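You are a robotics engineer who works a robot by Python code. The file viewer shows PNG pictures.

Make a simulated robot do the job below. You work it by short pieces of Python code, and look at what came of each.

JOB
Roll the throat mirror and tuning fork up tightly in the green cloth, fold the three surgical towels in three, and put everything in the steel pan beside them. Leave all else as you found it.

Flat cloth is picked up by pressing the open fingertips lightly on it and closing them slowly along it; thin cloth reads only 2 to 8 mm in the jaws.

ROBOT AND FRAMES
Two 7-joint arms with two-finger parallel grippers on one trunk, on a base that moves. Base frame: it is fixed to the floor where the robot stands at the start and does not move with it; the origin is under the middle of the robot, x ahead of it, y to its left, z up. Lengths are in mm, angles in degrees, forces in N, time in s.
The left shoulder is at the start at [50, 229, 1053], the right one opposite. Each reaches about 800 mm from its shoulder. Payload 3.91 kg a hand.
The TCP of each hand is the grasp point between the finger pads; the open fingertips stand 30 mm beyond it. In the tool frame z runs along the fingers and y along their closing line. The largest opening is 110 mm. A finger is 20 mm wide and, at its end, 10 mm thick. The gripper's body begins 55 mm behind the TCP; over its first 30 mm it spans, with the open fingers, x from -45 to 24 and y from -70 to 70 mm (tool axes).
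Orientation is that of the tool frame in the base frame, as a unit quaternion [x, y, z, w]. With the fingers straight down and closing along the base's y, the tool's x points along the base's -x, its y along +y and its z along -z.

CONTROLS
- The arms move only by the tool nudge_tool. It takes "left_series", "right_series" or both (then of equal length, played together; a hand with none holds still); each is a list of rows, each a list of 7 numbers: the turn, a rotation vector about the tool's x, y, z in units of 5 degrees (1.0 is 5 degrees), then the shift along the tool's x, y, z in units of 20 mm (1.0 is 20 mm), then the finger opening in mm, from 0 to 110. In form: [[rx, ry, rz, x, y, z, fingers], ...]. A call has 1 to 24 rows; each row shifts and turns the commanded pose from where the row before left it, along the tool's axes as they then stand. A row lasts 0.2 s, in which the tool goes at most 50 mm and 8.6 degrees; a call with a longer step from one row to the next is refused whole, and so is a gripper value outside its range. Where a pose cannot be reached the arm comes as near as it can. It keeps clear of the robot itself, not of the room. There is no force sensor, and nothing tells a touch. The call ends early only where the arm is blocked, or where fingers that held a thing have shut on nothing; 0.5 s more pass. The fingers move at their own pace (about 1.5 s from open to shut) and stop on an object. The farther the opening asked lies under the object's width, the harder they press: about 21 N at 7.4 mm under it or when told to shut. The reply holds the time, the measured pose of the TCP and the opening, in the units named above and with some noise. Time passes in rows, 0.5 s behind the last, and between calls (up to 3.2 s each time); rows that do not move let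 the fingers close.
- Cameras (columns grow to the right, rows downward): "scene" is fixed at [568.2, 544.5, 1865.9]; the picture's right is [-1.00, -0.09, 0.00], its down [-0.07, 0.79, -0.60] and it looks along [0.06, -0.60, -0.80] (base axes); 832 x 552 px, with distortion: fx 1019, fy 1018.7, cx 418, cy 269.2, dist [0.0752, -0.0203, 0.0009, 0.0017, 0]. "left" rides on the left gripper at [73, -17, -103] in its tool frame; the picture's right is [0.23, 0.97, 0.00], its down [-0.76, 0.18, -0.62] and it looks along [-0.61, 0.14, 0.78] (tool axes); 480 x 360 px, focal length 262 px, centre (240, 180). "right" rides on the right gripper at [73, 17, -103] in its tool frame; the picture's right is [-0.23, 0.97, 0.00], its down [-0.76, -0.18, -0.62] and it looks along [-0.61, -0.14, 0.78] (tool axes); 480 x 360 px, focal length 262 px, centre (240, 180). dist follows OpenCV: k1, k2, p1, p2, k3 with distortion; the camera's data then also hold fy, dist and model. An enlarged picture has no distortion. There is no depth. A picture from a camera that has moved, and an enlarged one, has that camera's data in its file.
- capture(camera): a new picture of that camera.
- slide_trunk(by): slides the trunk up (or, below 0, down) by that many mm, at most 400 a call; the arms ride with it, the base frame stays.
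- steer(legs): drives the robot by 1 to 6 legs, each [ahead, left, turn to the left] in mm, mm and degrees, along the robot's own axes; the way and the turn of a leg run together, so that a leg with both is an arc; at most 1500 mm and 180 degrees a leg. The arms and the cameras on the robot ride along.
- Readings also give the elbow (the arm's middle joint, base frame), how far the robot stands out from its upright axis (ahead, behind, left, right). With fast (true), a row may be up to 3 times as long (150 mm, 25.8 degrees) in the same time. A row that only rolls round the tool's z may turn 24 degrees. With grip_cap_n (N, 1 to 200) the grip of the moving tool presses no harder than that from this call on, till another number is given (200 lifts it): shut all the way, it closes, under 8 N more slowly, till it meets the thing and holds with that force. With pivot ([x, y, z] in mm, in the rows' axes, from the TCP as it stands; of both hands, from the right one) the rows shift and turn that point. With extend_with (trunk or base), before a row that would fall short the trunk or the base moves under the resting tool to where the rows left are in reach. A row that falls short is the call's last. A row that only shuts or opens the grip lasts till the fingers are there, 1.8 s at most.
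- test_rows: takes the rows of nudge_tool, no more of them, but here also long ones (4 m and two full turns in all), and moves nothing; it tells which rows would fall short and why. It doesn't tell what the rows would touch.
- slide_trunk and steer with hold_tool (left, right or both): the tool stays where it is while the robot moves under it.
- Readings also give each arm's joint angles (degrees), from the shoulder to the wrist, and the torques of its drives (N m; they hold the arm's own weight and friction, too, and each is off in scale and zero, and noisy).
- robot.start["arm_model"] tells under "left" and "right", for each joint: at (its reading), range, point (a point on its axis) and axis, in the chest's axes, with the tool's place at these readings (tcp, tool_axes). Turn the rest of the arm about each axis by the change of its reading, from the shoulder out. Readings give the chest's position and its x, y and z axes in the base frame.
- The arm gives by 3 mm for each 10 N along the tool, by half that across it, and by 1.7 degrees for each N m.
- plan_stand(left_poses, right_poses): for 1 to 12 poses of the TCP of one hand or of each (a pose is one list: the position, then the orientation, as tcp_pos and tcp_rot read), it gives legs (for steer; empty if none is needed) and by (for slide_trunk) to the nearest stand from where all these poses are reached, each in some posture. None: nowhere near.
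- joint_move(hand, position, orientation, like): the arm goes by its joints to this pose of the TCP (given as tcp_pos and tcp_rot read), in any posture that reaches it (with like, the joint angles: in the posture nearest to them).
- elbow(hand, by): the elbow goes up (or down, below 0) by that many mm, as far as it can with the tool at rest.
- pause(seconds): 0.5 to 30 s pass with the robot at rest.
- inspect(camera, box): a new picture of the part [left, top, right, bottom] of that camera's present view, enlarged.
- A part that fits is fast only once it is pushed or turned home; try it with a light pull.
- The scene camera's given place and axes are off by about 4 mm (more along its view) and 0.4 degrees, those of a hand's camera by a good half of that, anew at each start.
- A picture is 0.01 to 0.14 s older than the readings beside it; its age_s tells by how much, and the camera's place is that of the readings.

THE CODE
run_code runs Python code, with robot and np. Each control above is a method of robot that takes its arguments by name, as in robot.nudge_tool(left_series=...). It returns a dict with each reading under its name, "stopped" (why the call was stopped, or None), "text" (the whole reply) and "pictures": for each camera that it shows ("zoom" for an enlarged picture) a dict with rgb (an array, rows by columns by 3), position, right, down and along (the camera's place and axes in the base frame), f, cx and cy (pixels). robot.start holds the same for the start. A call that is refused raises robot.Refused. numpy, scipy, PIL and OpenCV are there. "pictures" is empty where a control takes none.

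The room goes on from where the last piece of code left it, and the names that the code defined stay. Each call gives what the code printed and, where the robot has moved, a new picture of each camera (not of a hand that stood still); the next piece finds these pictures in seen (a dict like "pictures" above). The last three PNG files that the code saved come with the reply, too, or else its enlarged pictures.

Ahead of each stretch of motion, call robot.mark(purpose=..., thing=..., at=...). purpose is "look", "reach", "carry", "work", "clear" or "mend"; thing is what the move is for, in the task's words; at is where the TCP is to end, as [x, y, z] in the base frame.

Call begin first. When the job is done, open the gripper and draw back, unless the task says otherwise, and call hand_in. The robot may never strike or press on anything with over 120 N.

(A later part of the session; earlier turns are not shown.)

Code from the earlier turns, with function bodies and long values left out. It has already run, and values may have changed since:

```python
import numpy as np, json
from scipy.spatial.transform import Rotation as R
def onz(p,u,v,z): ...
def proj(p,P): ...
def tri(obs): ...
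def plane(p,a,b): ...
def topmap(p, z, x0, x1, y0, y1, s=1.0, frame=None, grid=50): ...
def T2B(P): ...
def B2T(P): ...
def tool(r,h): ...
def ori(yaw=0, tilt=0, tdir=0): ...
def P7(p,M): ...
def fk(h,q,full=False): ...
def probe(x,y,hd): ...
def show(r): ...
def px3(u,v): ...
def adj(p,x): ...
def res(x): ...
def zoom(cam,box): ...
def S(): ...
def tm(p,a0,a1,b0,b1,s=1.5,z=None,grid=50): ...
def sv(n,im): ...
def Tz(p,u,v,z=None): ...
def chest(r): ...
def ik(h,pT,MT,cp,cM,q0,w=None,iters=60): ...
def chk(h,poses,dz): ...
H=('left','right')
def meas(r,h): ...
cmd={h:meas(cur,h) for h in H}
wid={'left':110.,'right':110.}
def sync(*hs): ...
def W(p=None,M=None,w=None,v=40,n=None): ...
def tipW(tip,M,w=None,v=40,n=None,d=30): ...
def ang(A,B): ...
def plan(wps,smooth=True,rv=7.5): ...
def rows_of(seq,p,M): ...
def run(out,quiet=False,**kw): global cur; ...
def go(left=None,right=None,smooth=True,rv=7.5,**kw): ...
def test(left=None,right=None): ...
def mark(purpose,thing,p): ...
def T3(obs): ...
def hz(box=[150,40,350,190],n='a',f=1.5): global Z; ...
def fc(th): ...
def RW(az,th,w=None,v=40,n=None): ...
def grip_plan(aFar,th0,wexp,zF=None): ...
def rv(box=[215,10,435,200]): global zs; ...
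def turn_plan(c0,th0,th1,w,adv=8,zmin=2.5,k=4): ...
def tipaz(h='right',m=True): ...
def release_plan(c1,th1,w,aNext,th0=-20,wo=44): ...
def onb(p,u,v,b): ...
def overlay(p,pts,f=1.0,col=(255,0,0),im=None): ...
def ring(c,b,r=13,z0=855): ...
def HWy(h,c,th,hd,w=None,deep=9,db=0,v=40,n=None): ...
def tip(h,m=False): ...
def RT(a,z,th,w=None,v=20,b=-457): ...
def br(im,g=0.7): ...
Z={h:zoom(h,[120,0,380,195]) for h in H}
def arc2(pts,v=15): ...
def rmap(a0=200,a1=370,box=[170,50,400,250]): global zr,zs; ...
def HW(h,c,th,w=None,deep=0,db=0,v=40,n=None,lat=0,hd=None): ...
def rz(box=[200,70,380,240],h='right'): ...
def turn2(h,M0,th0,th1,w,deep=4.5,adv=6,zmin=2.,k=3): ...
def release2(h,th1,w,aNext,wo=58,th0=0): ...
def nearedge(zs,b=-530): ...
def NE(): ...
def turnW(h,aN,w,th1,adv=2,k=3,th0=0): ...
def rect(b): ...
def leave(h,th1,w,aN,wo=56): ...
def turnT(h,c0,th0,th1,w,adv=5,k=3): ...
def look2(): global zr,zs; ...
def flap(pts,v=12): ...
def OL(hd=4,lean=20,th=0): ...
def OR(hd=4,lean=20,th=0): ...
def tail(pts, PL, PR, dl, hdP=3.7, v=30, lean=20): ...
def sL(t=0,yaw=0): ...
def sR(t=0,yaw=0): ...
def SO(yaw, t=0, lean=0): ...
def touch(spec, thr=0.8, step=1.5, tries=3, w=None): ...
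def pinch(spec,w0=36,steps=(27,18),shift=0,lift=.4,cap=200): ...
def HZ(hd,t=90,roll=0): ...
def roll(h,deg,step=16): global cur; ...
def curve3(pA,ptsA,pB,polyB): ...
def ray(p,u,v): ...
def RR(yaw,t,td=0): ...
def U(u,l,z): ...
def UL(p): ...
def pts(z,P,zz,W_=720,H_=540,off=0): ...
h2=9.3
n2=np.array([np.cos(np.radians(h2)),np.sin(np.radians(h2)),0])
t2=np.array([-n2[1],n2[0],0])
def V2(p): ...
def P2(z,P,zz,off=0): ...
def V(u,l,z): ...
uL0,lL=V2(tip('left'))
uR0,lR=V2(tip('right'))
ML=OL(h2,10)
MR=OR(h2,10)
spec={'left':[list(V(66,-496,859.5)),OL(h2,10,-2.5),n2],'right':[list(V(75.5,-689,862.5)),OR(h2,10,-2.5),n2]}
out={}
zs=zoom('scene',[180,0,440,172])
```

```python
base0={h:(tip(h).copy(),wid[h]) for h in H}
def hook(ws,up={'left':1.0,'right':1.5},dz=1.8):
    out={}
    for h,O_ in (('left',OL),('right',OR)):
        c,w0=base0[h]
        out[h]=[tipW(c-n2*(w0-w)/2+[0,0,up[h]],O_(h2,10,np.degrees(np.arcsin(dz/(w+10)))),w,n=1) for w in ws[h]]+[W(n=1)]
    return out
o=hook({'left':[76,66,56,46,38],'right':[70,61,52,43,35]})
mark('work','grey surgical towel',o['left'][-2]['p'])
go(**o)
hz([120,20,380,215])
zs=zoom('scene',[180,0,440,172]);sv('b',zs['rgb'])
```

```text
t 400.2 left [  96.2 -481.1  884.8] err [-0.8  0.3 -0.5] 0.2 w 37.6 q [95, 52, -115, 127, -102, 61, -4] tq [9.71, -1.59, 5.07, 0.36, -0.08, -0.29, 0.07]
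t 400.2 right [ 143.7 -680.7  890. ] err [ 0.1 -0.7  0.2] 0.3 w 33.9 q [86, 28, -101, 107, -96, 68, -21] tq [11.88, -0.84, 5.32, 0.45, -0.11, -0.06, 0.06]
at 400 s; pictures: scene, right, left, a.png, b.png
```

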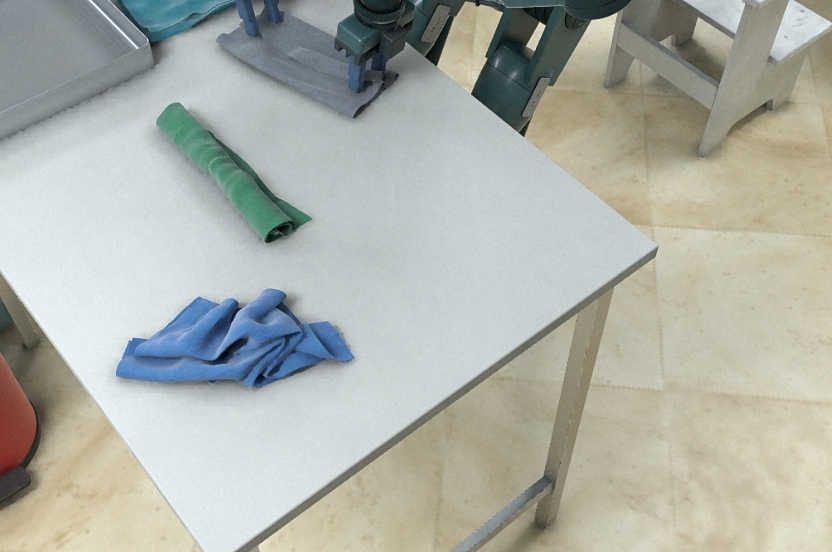

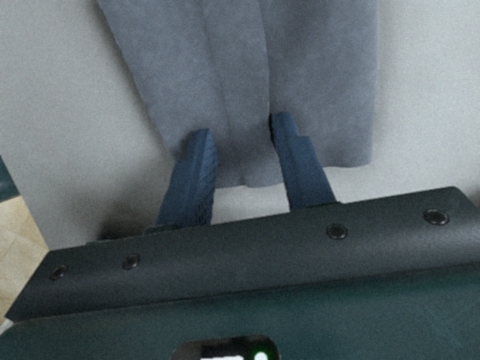

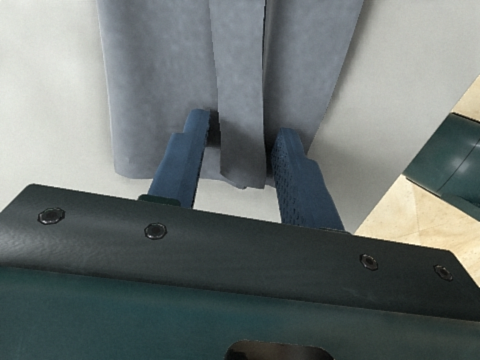

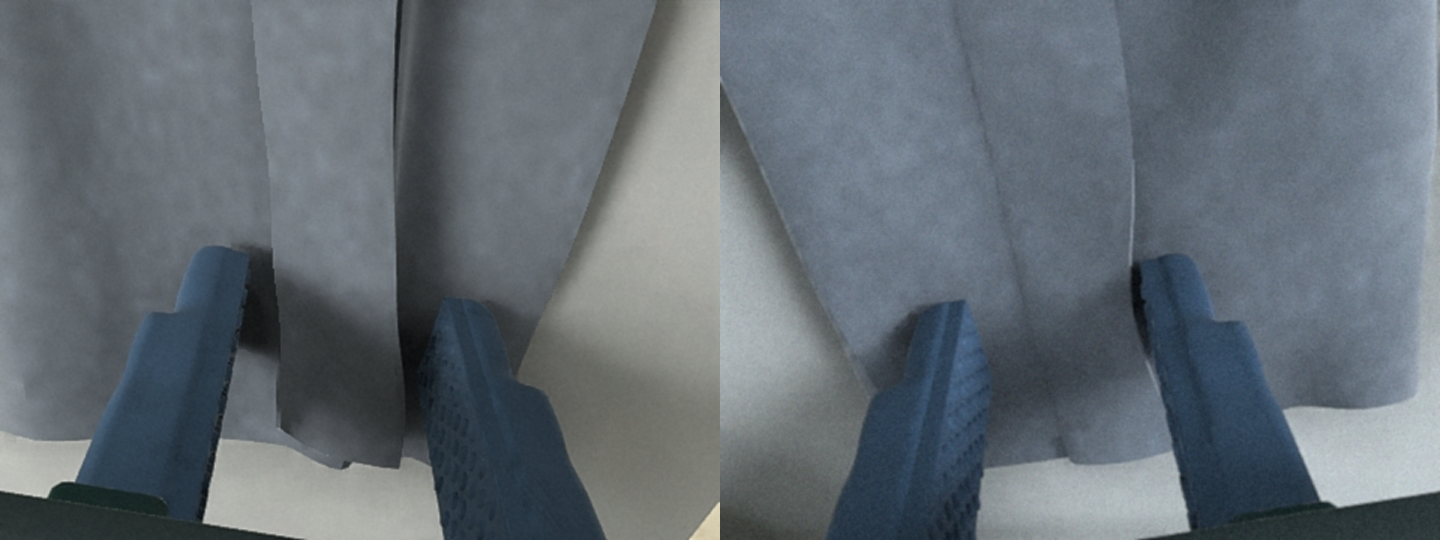

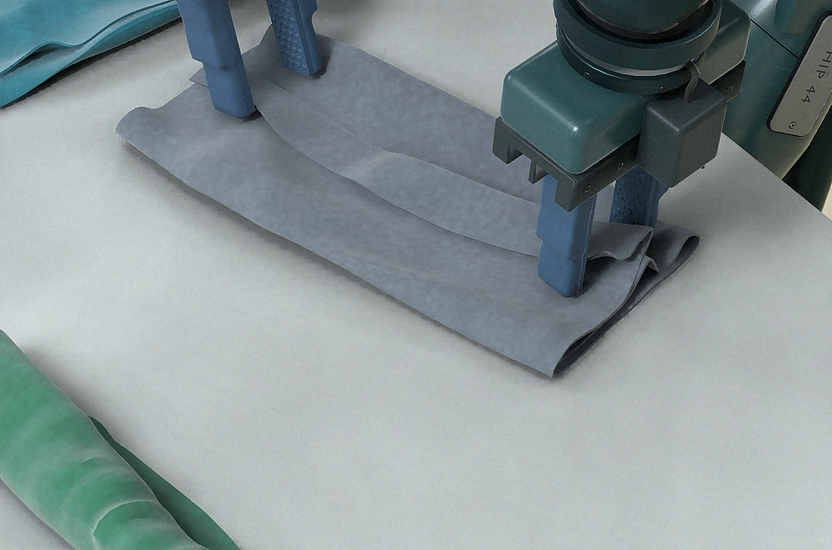

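```python
F0={}
for h in H:
    M=cmd[h][1];y=M[:,1]*np.sign(M[:,1]@n2);F0[h]=tip(h)+y*wid[h]/2
def scoop(path,w=44,v=10):
    out={}
    for h,O_ in (('left',OL),('right',OR)):
        out[h]=[]
        for du,dz,th in path[h]:
            M=O_(h2,10,th);y=M[:,1]*np.sign(M[:,1]@n2)
            out[h].append(tipW(F0[h]+n2*du+[0,0,dz]-y*w/2,M,w,v=v))
    return out
o=scoop({'left':[(-3,2,-7),(-10,5,-15),(-17,11,-22),(-24,17,-25)],'right':[(-1,1.5,-7),(-6,3.5,-15),(-12,8,-22),(-19,14,-25)]},w=40)
test(o['left'],o['right'])
mark('work','grey surgical towel',o['left'][-1]['p'])
go(**o)
hz([120,20,380,215])
zs=zoom('scene',[180,0,440,172]);sv('b',zs['rgb'])
```

```text
every row is in reach
t 401.7 left [  86.6 -483.2  907.8] err [-0.9 -0.2 -0.9] 0.1 w 40.6 q [93, 48, -110, 111, -67, 72, -24] tq [12.27, -0.53, 5.65, 0.7, 0.32, -0.15, 0.17]
t 401.7 right [ 137.4 -681.7  910.4] err [-0.3 -0.8  0.2] 0.2 w 39.9 q [84, 21, -97, 87, -69, 86, -34] tq [13.02, 0.11, 5.1, 0.86, 0.18, 0.11, 0.1]
at 402 s; pictures: scene, right, left, a.png, b.png
```

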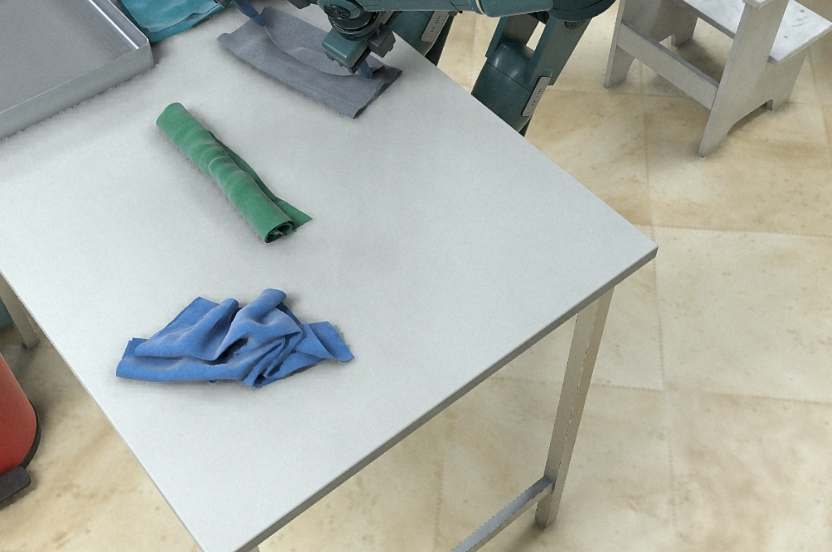

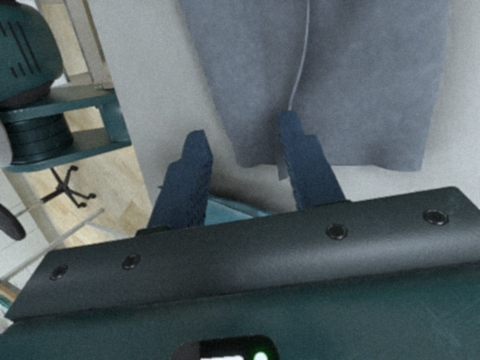

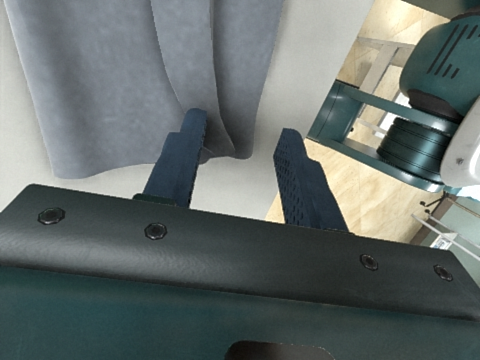

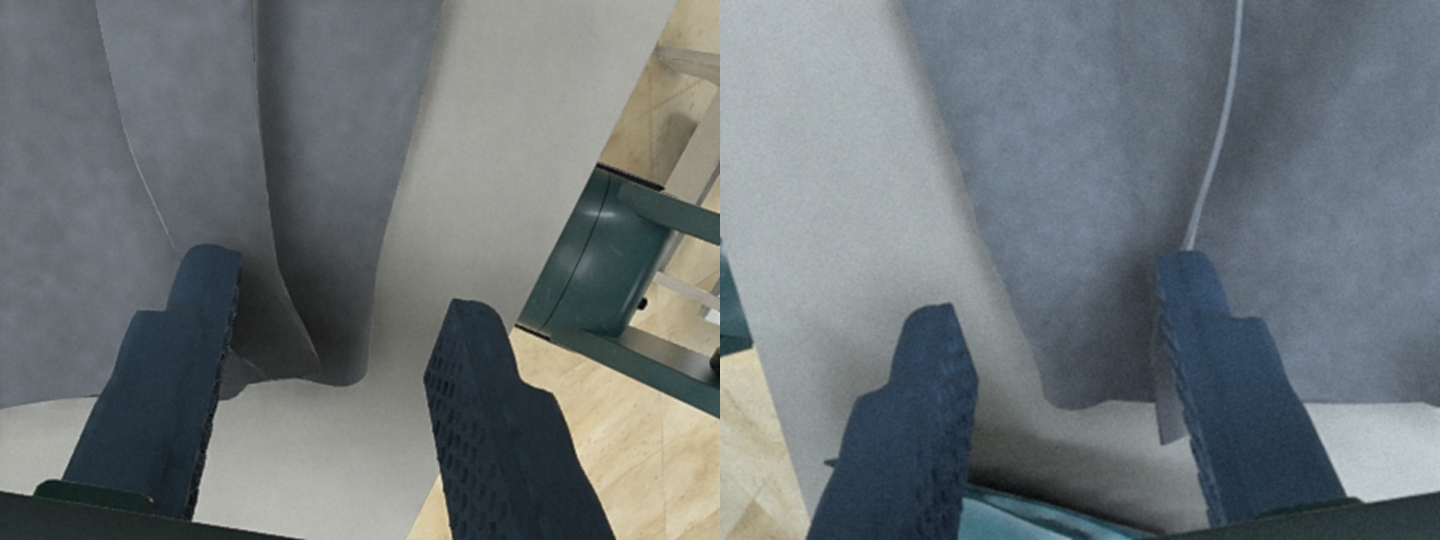

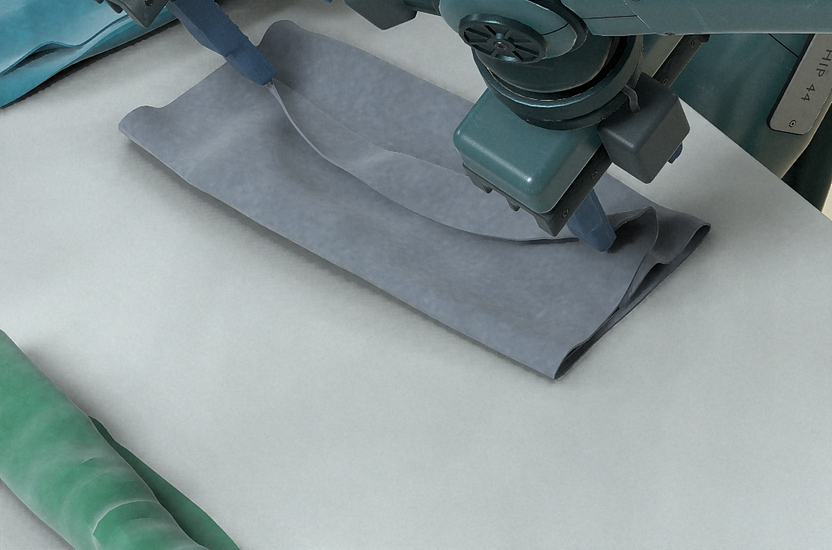

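```python
def scoop2(path,w=40,v=10):
    out={}
    for h,O_,sg in (('left',OL,-1),('right',OR,1)):
        out[h]=[]
        for du,dz,th,dl,ln in path[h]:
            M=O_(h2,ln,th);y=M[:,1]*np.sign(M[:,1]@n2)
            out[h].append(tipW(F0[h]+n2*du+sg*t2*dl+[0,0,dz]-y*w/2,M,w,v=v))
    return out
o=scoop2({'left':[(-34,17,-25,8,13),(-46,13,-22,18,16),(-58,7,-18,24,18)],'right':[(-28,13,-25,8,13),(-39,9,-22,18,16),(-50,5,-18,24,18)]})
test(o['left'],o['right'])
mark('work','grey surgical towel',o['left'][-1]['p'])
go(**o)
hz([120,0,400,210])
zs=zoom('scene',[180,0,440,172]);sv('b',zs['rgb'])
```

```text
every row is in reach
t 403.4 left [  52.4 -508.5  895.5] err [-0.3  0.4 -1.3] 0.2 w 40.6 q [91, 53, -111, 124, -78, 58, -14] tq [10.33, -0.49, 5.58, 0.99, 0.35, -0.33, 0.13]
t 403.4 right [  99.4 -667.9  899.6] err [ 0.  -1.   0.3] 0.3 w 39.9 q [81, 28, -96, 102, -76, 74, -28] tq [12.74, -0.66, 5.23, 0.77, 0.29, 0.07, 0.01]
at 404 s; pictures: scene, right, left, a.png, b.png
```

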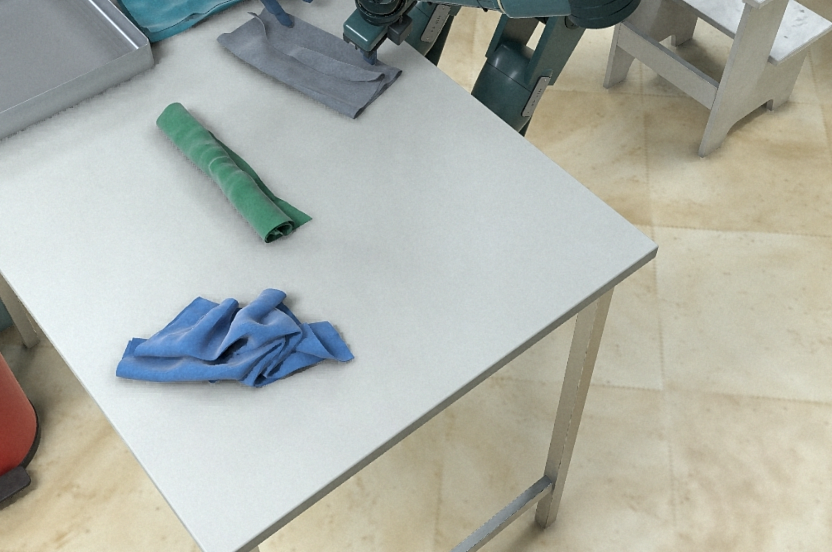

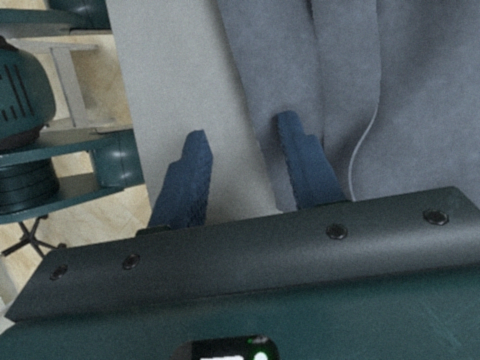

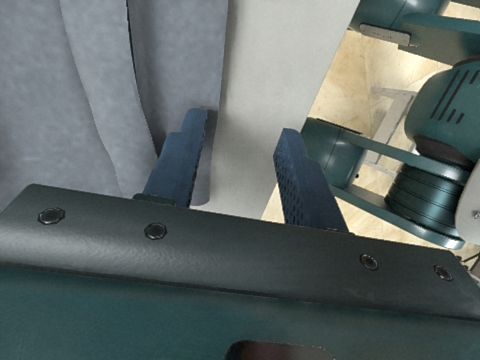

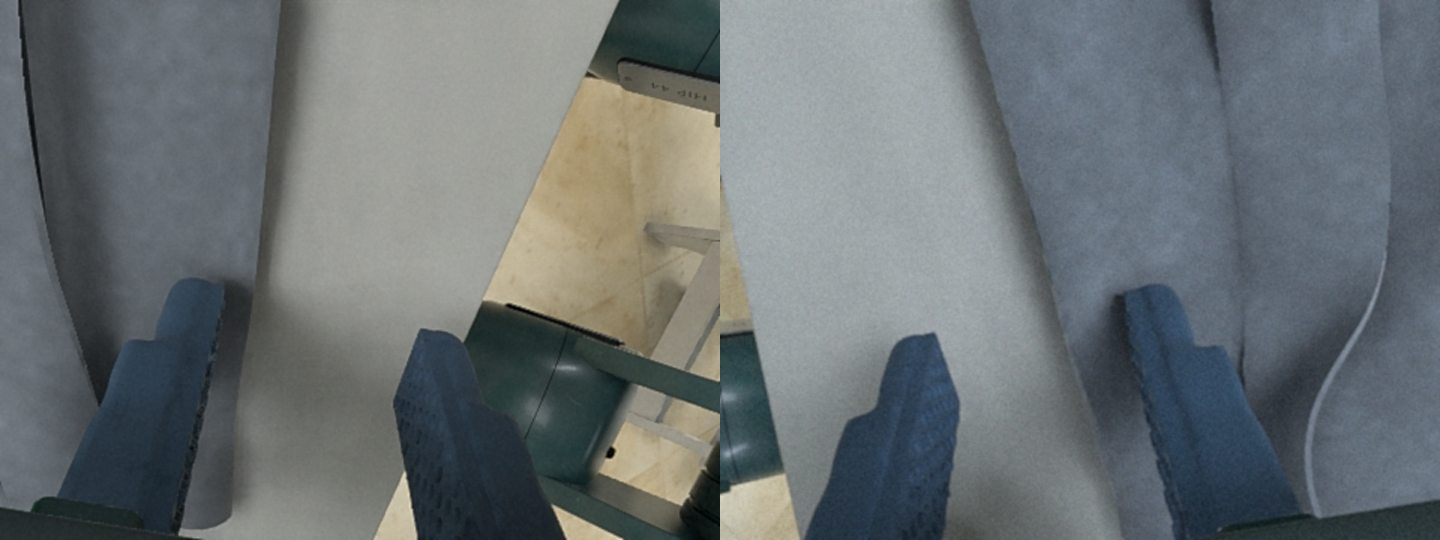

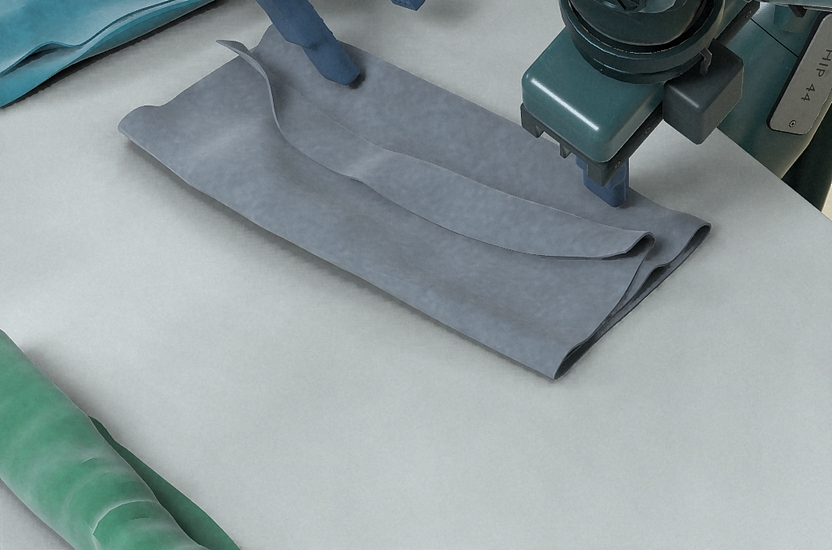

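```python
def RK(th): return R.from_euler('z',h2,degrees=True).as_matrix()@R.from_rotvec([0,-np.radians(th),0]).as_matrix()@ori(180)
def RKl(yaw,lean,th): return R.from_euler('z',h2,degrees=True).as_matrix()@R.from_rotvec([0,-np.radians(th),0]).as_matrix()@R.from_rotvec([np.radians(lean),0,0]).as_matrix()@ori(yaw)
Lk=[tipW(V(-25,-508,900),RKl(112,-14,-15),62),tipW(V(40,-508,905),RKl(150,-7,-12),62),tipW(V(82,-520,880),RK(-10),62),tipW(V(76,-521,861.5),RK(-10),62,v=12),tipW(V(50,-521,860.5),RK(-8),62,v=12),tipW(V(15,-521,860),RK(-3),62,v=12),tipW(V(-4,-521,858.5),RK(0),62,v=10)]
Rk=[tipW(V(-15,-678,903),RKl(248,14,-15),62),tipW(V(46,-678,908),RKl(210,7,-12),62),tipW(V(88,-667,884),RK(-10),62),tipW(V(82,-666,865.5),RK(-10),62,v=12),tipW(V(56,-666,864.5),RK(-8),62,v=12),tipW(V(24,-666,864),RK(-3),62,v=12),tipW(V(6,-666,862.5),RK(0),62,v=10)]
print(V2(tip('left')),V2(tip('right')))
test(Lk,Rk)
```

```text
(-39.0, -520.0) (-18.5, -665.0)
every row is in reach
at 404 s; pictures: scene
```

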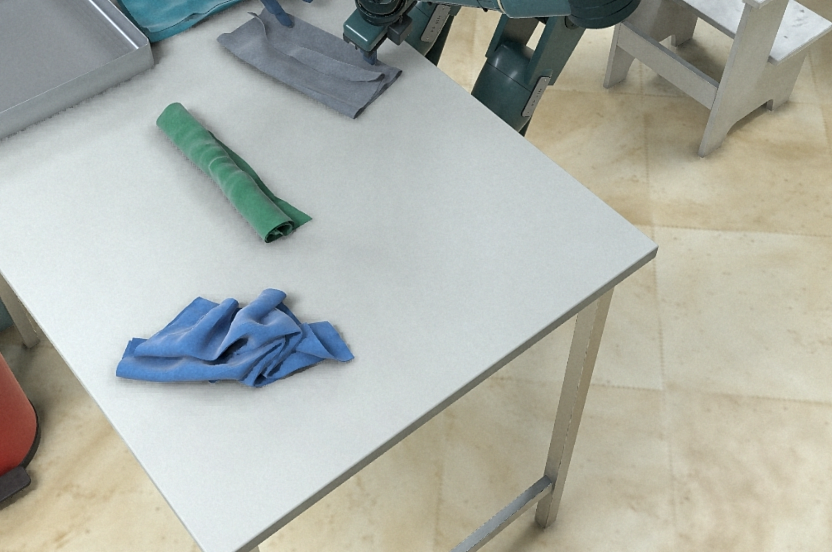

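```python
Lk=[tipW(V(-25,-510,897),RKl(112,-14,-13),62),tipW(V(35,-510,902),RKl(150,-7,-6),62),tipW(V(78,-520,880),RK(0),62),tipW(V(74,-521,859.5),RK(0),62,v=12),tipW(V(45,-521,859),RK(0),62,v=12),tipW(V(15,-521,859),RK(0),62,v=12),tipW(V(-6,-521,858),RK(0),62,v=10)]
Rk=[tipW(V(-12,-676,900),RKl(248,14,-13),62),tipW(V(42,-676,905),RKl(210,7,-6),62),tipW(V(84,-667,884),RK(0),62),tipW(V(81,-666,864),RK(0),62,v=12),tipW(V(53,-666,863.5),RK(0),62,v=12),tipW(V(25,-666,863.5),RK(0),62,v=12),tipW(V(6,-666,862.5),RK(0),62,v=10)]
mark('work','grey surgical towel',Lk[-1]['p'])
go(left=Lk,right=Rk,rv=8.3)
hz([60,0,420,270])
zs=zoom('scene',[200,0,460,172]);sv('b',zs['rgb'])
```

```text
t 408.5 left [  77.1 -514.8  886.7] err [-1.2  0.3 -1.3] 0.2 w 61.6 q [102, 35, -121, 125, -97, 65, 98] tq [11.28, -1.58, 5.41, 0.0, 0.08, 0.0, 0.18]
t 408.5 right [ 113.3 -657.4  892.7] err [-0.2 -1.1  0.2] 0.2 w 61.9 q [93, 17, -109, 107, -92, 72, 80] tq [12.52, -0.5, 5.17, 0.18, -0.12, 0.17, 0.06]
at 409 s; pictures: scene, right, left, a.png, b.png
```

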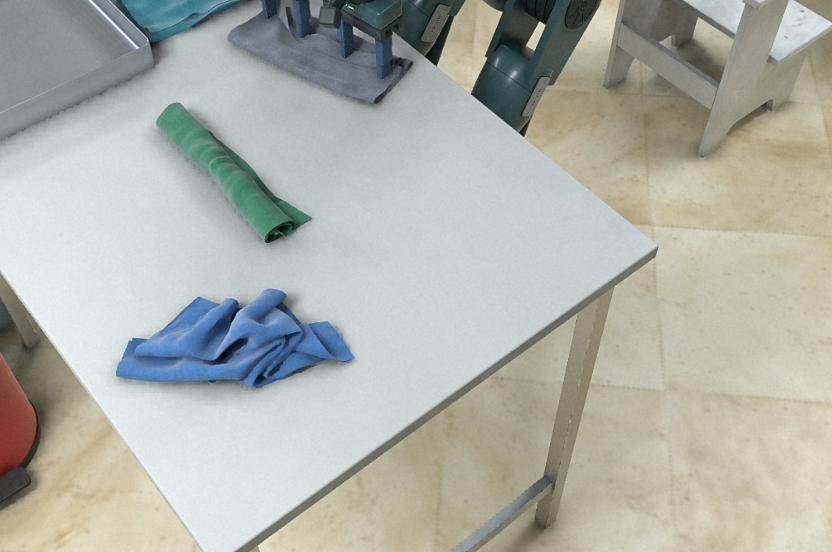

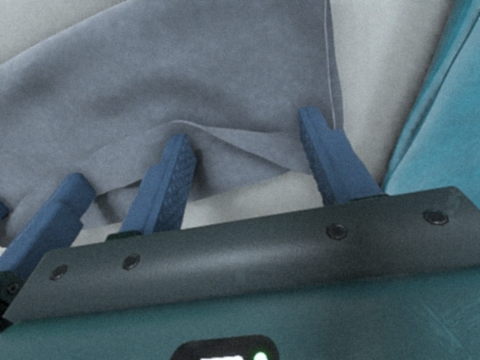

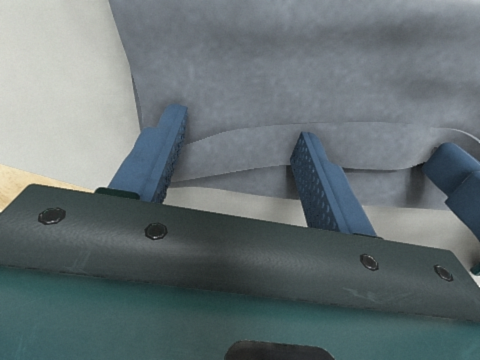

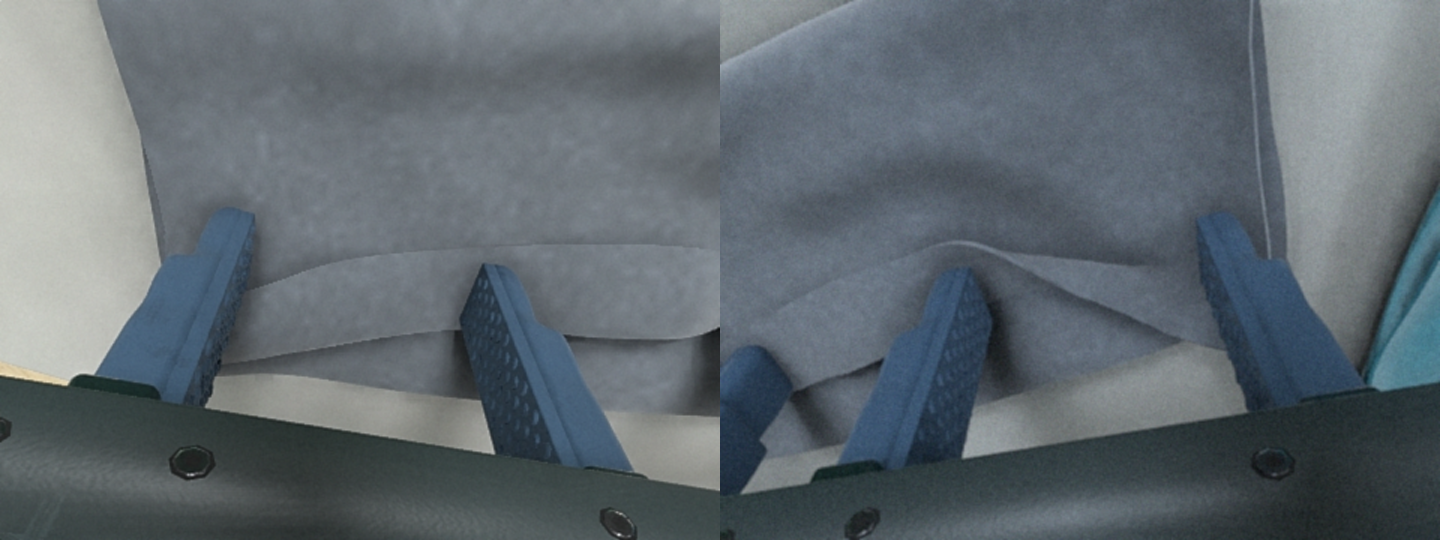

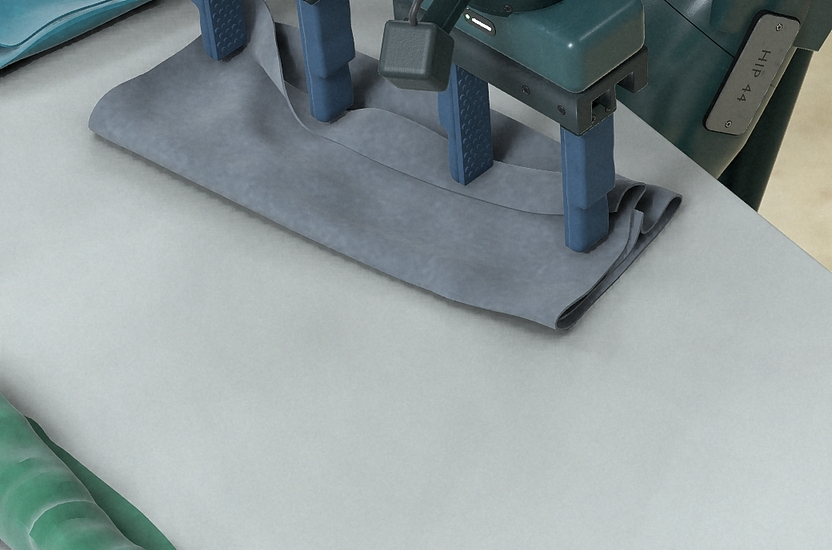

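```python
print('L hem edge',P2(Z['left'],[(255,290),(350,258),(520,245),(700,250)],866),'crest',P2(Z['left'],[(225,363),(340,342),(450,330),(600,338),(690,337)],866),'near',P2(Z['left'],[(260,374),(470,398),(700,415)],858))
print('R crest',P2(Z['right'],[(800,392),(880,362)],866,720),'crease?',P2(Z['right'],[(1020,255),(1150,266)],864,720),'edge',P2(Z['right'],[(1180,342),(1225,350)],868,720),'near',P2(Z['right'],[(770,455),(1000,400),(1170,345)],860,720),'far',P2(Z['right'],[(722,65),(850,2)],862,720))
print('scene',[V2(Tz(zs,u,v,861)) for u,v in [(557,325),(440,298),(270,215),(90,125),(680,197),(540,133)]])
z2=zoom('scene',[350,45,425,110]);z3=zoom('scene',[225,0,325,66]);sv('a',np.hstack([z3['rgb'][:540],z2['rgb'][:540]]))
```

```text
L hem edge [(-12.6, -492.3), (2.7, -515.6), (16.2, -557.5), (25.4, -603.7)] crest [(-40.3, -486.1), (-24.7, -518.6), (-13.3, -548.7), (-6.2, -592.5), (0.1, -618.0)] near [(-49.3, -496.5), (-43.8, -567.6), (-33.3, -649.3)]
R crest [(-14.5, -565.1), (-8.9, -596.8)] crease? [(15.8, -650.6), (4.2, -685.1)] edge [(-21.1, -690.0), (-27.3, -703.1)] near [(-45.4, -530.4), (-38.3, -626.0), (-27.8, -687.2)] far [(75.3, -599.0), (79.4, -632.8)]
scene [(43.3, -450.4), (64.5, -502.0), (74.9, -599.5), (85.5, -708.8), (-57.0, -464.8), (-48.3, -544.1)]
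at 409 s; pictures: a.png
```

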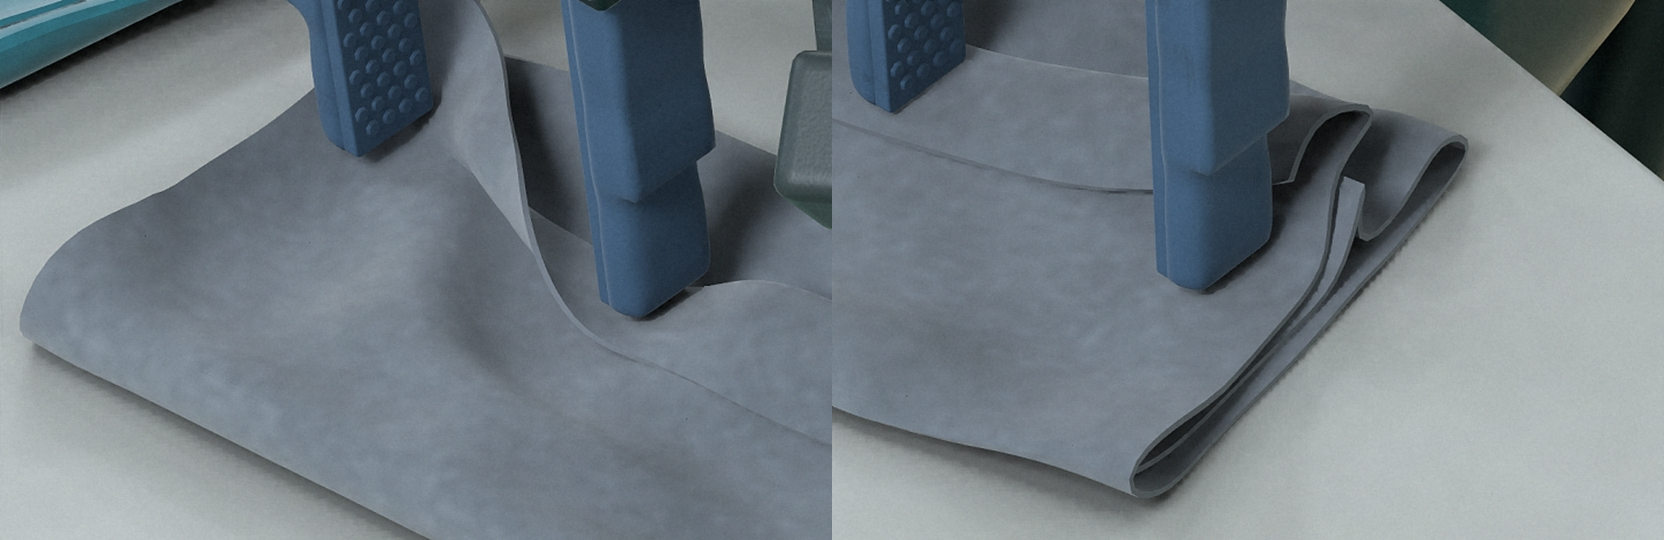

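```python
def OUT(h,u,l,z,lean,w,v=12,n=None):
    sg=1 if h=='left' else -1
    M=RKl(180,-sg*lean,0);y=M[:,1]*np.sign(M[:,1]@t2)*sg
    return tipW(V(u,l,z)-y*(w/2+10),M,w,v=v,n=n)
Lz=[OUT('left',-3,-480,858.5,12,62),OUT('left',8,-480,858.5,20,36),OUT('left',16,-480,858.5,25,14),OUT('left',17,-480,855,25,14),OUT('left',17,-480,855,25,14),OUT('left',17,-480,855,25,14),OUT('left',17,-480,855,25,14)]
Rz=[OUT('right',6,-707,862.5,12,62),OUT('right',6,-707,862.5,22,56),OUT('right',7,-707,862,28,50),OUT('right',8,-703,862,28,50),OUT('right',13,-664,862,28,50,v=14),OUT('right',10,-625,862,28,50,v=14),OUT('right',4,-592,862,28,50,v=14)]
print([np.round(x['M'][:,2],2) for x in (Lz[-1],Rz[-1])])
test(Lz,Rz)
```

```text
[array([ 0.07, -0.42, -0.91]), array([-0.08,  0.46, -0.88])]
every row is in reach
at 409 s; pictures: scene
```

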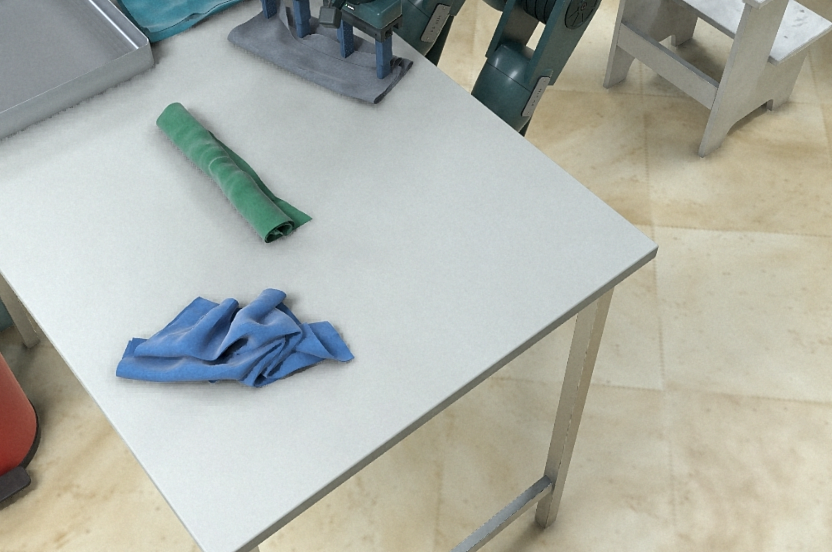

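```python
for i in range(3,7): Lz[i]=OUT('left',17,-480,854,25,14)
mark('mend','grey surgical towel',Rz[4]['p'])
go(left=Lz[:5],right=Rz[:5])
hz([60,0,420,270])
zs=zoom('scene',[200,0,460,172]);sv('b',zs['rgb'])
```

```text
t 410.9 left [  93.8 -473.2  888.3] err [-1.   0.4 -0.1] 0.1 w 13.8 q [98, 61, -122, 127, -94, 44, 72] tq [8.41, -1.63, 4.61, 0.5, -0.04, -0.33, 0.08]
t 410.9 right [ 117.1 -637.   904.9] err [-0.3 -0.4 -0. ] 0.4 w 50.3 q [85, 31, -102, 110, -88, 52, 66] tq [11.95, 0.29, 5.41, 1.0, -0.15, -0.38, 0.1]
at 411 s; pictures: scene, right, left, a.png, b.png
```

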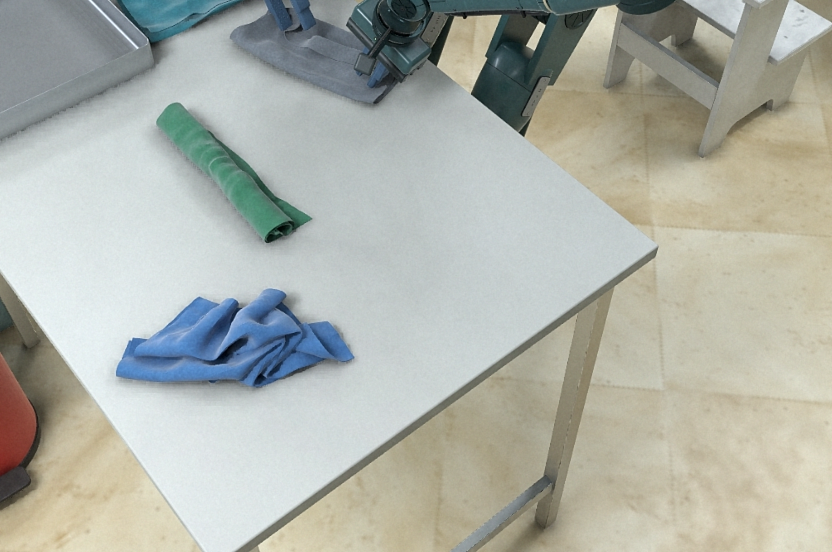

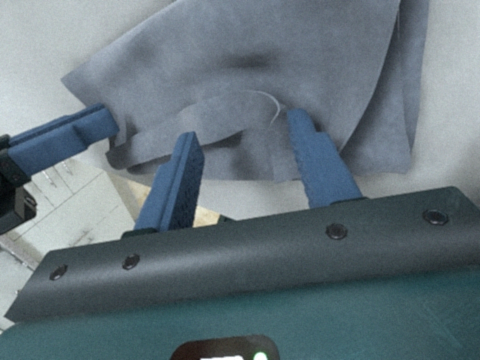

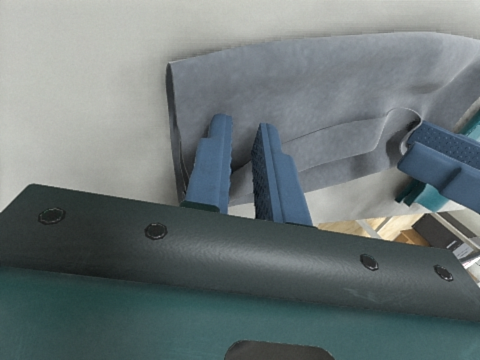

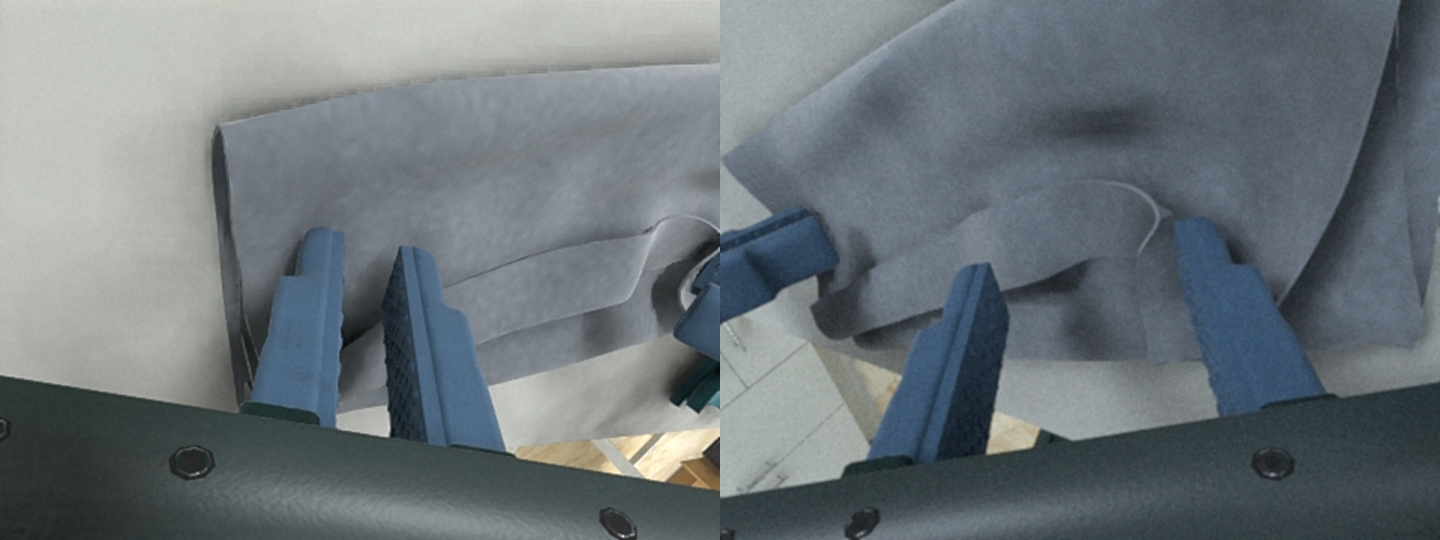

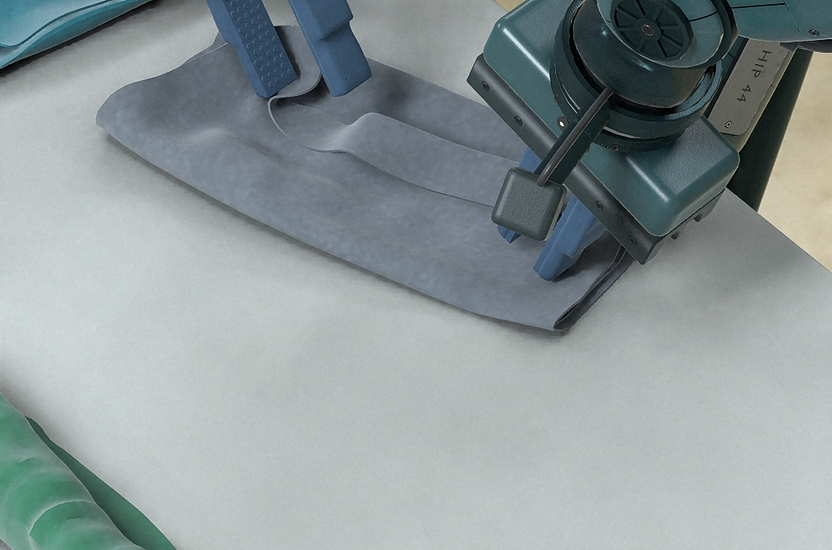

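```python
ML=OL(h2+3,19);MR=OR(h2+3,19)
Lz=[OUT('left',17,-480,854,25,14,n=1),OUT('left',17,-480,854,25,14),OUT('left',17,-480,888,25,14,v=14),tipW(V(36,-505,900),RKl(135,-22,0),8),tipW(V(38,-516,888),ML,8)]
Rz=[OUT('right',9,-690,862,28,50,v=14),OUT('right',7,-711,862,28,50,v=12),OUT('right',12,-716,895,26,50,v=14),tipW(V(45,-672,908),RKl(225,22,0),8),tipW(V(54,-652,892),MR,8)]
test(Lz,Rz)
mark('mend','grey surgical towel',Lz[-1]['p'])
go(left=Lz,right=Rz,rv=8.3)
hz([100,0,400,225])
zs=zoom('scene',[200,0,460,172]);sv('b',zs['rgb'])
```

```text
every row is in reach
t 415.2 left [ 118.4 -493.8  914.8] err [-0.4 -0.2 -1.6] 0.2 w 8.1 q [102, 53, -118, 124, -91, 52, -9] tq [10.32, -1.63, 5.87, 0.02, 0.1, -0.41, 0.16]
t 415.2 right [ 160.7 -644.1  920.2] err [-0.   0.1 -0.2] 0.3 w 8.3 q [86, 26, -97, 100, -85, 65, -31] tq [12.35, 0.36, 5.67, 0.6, -0.16, -0.23, 0.06]
at 415 s; pictures: scene, right, left, a.png, b.png
```

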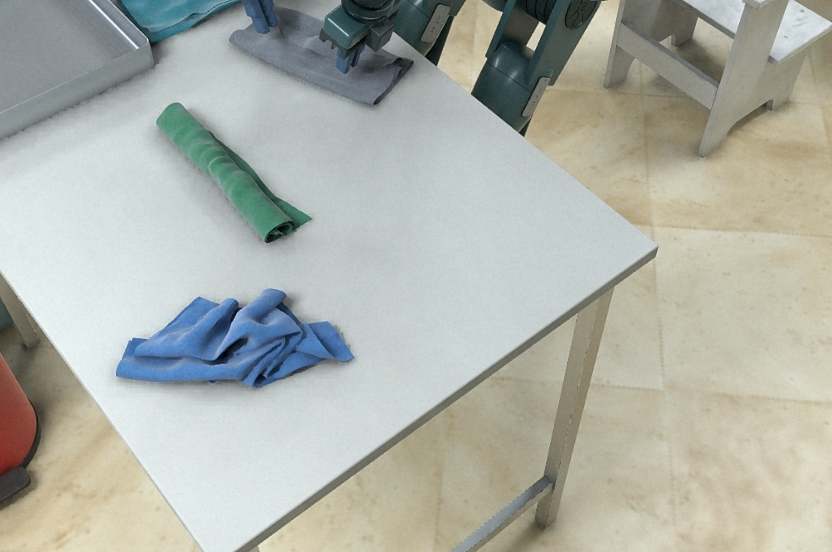

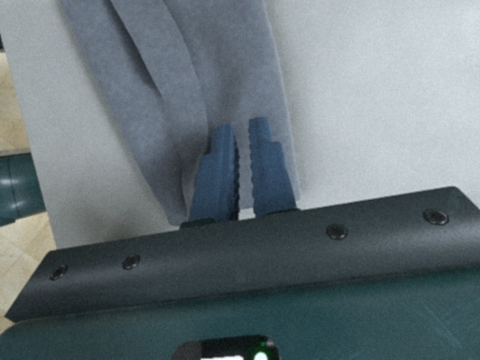

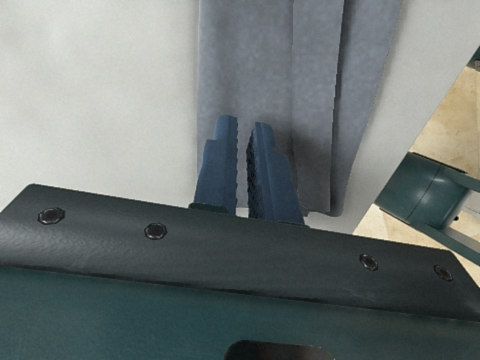

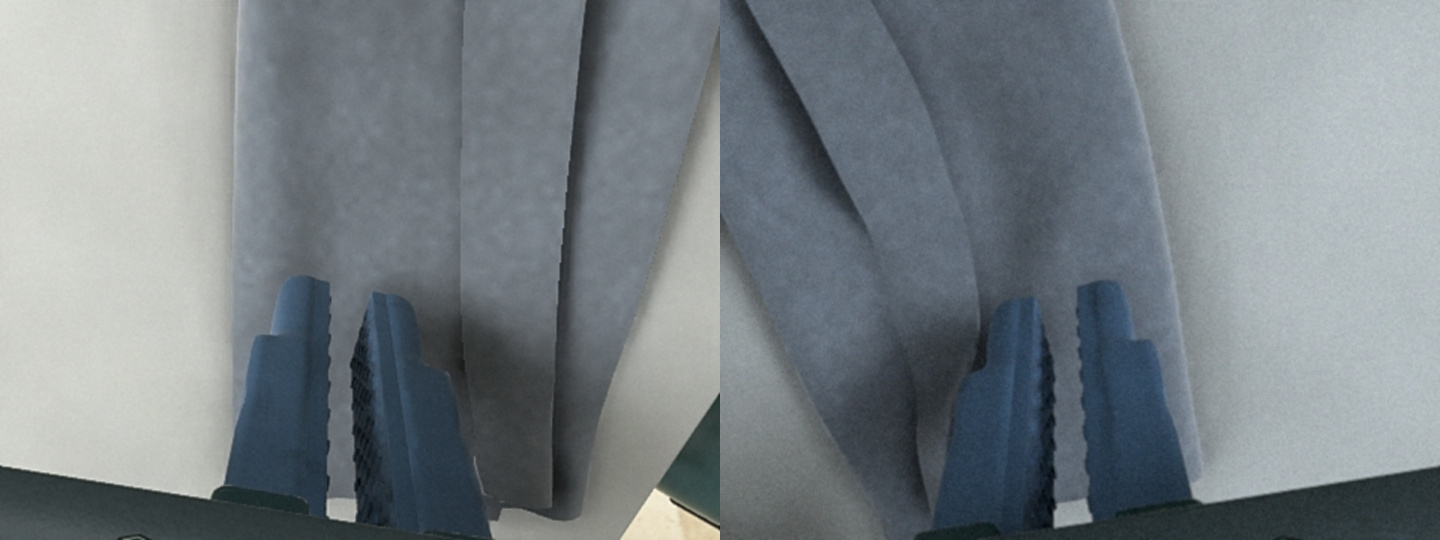

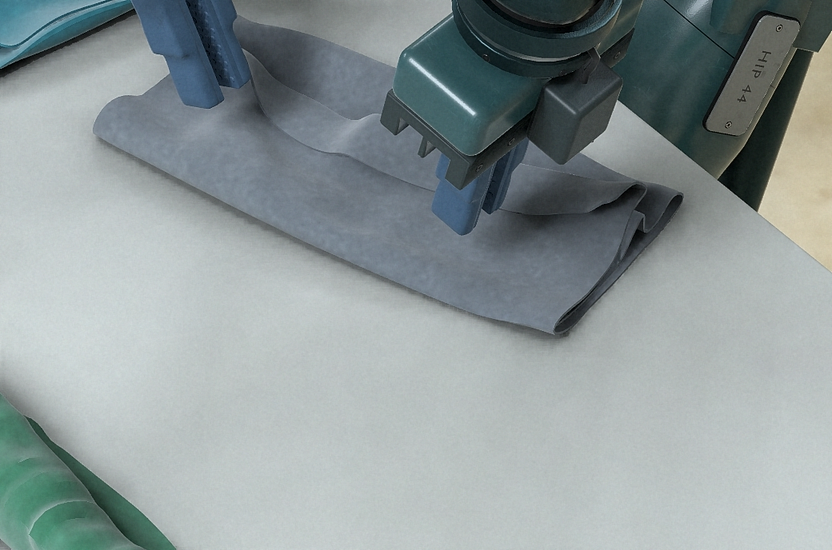

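```python
print('L edge',P2(Z['left'],[(464,5),(461,150),(461,300),(468,400),(485,495)],865),'crest',P2(Z['left'],[(585,5),(566,200),(554,400),(552,505)],868),'far',P2(Z['left'],[(238,5),(233,200),(233,400)],861),'near',P2(Z['left'],[(715,40),(640,300),(580,517)],858),'tip',V2(tip('left',1)))
print('R edge',P2(Z['right'],[(875,5),(935,120),(972,250),(978,335),(952,420)],867,720),'crest',P2(Z['right'],[(750,5),(860,210),(905,340),(920,480)],868,720),'far',P2(Z['right'],[(1113,5),(1160,230),(1202,475)],864,720),'near',P2(Z['right'],[(722,215),(800,385),(885,530)],862,720),'tip',V2(tip('right',1)))
```

```text
L edge [(26.4, -594.7), (16.7, -564.9), (4.3, -529.3), (-7.1, -502.6), (-22.5, -475.0)] crest [(-0.8, -601.9), (-13.1, -560.7), (-30.6, -509.4), (-42.8, -477.7)] far [(77.7, -580.7), (69.8, -538.1), (58.4, -485.1)] near [(-40.3, -608.1), (-49.2, -542.2), (-59.7, -472.0)] tip (37.5, -516.1)
R edge [(19.8, -569.9), (28.7, -596.8), (31.6, -629.4), (28.5, -652.3), (15.6, -676.2)] crest [(-10.4, -564.7), (4.0, -614.6), (7.7, -650.5), (1.8, -693.7)] far [(76.4, -579.3), (82.0, -632.3), (87.1, -704.7)] near [(-37.7, -609.3), (-30.2, -660.3), (-16.5, -712.3)] tip (53.9, -651.8)
at 415 s; pictures: none, as the robot has not moved
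```

```python
h3=17;n3=np.array([np.cos(np.radians(h3)),np.sin(np.radians(h3)),0]);t3=np.array([-n3[1],n3[0],0])
spec={'left':[list(V(24,-517,857.5)),OL(h3,19,-1.5),n3],'right':[list(V(51,-650,861)),OR(h3,19,-1.5),n3]}
mark('mend','grey surgical towel',V(-5,-510,886))
touch(spec,thr=1.2,w=8)
def spread(ws,ths=None):
    out={}
    for h,O_ in (('left',OL),('right',OR)):
        c,M,u=spec[h];c=np.array(c)
        out[h]=[tipW(c-u*(w-8)/2,O_(h3,19,th),w,n=1) for w,th in zip(ws,ths)]+[W(n=1)]
    return out
go(**spread([15,22,29,36],[-1.3,-1.1,-.9,-.8]))
hz([100,0,400,225])
zs=zoom('scene',[200,0,460,172]);sv('b',zs['rgb'])
```

```text
give {'left': np.float64(-0.8), 'right': np.float64(-0.2)} {'left': np.float64(857.5), 'right': np.float64(861.0)}
give {'left': np.float64(0.3), 'right': np.float64(1.0)} {'left': np.float64(856.0), 'right': np.float64(859.5)}
give {'left': np.float64(1.3), 'right': np.float64(1.7)} {'left': np.float64(855.0), 'right': np.float64(858.5)}
t 418.5 left [  92.2 -500.8  884.9] err [0.8 0.2 1.5] 0.4 w 35.8 q [98, 52, -121, 128, -103, 48, 5] tq [7.12, -2.41, 3.0, 1.12, 0.23, -0.1, 0.2]
t 418.5 right [ 146.2 -646.9  888.5] err [ 1.  -0.3  1.6] 0.4 w 36.4 q [84, 26, -100, 100, -86, 63, -36] tq [11.09, 0.24, 3.89, 0.79, 0.04, 0.18, 0.11]
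at 418 s; pictures: scene, right, left, a.png, b.png
```

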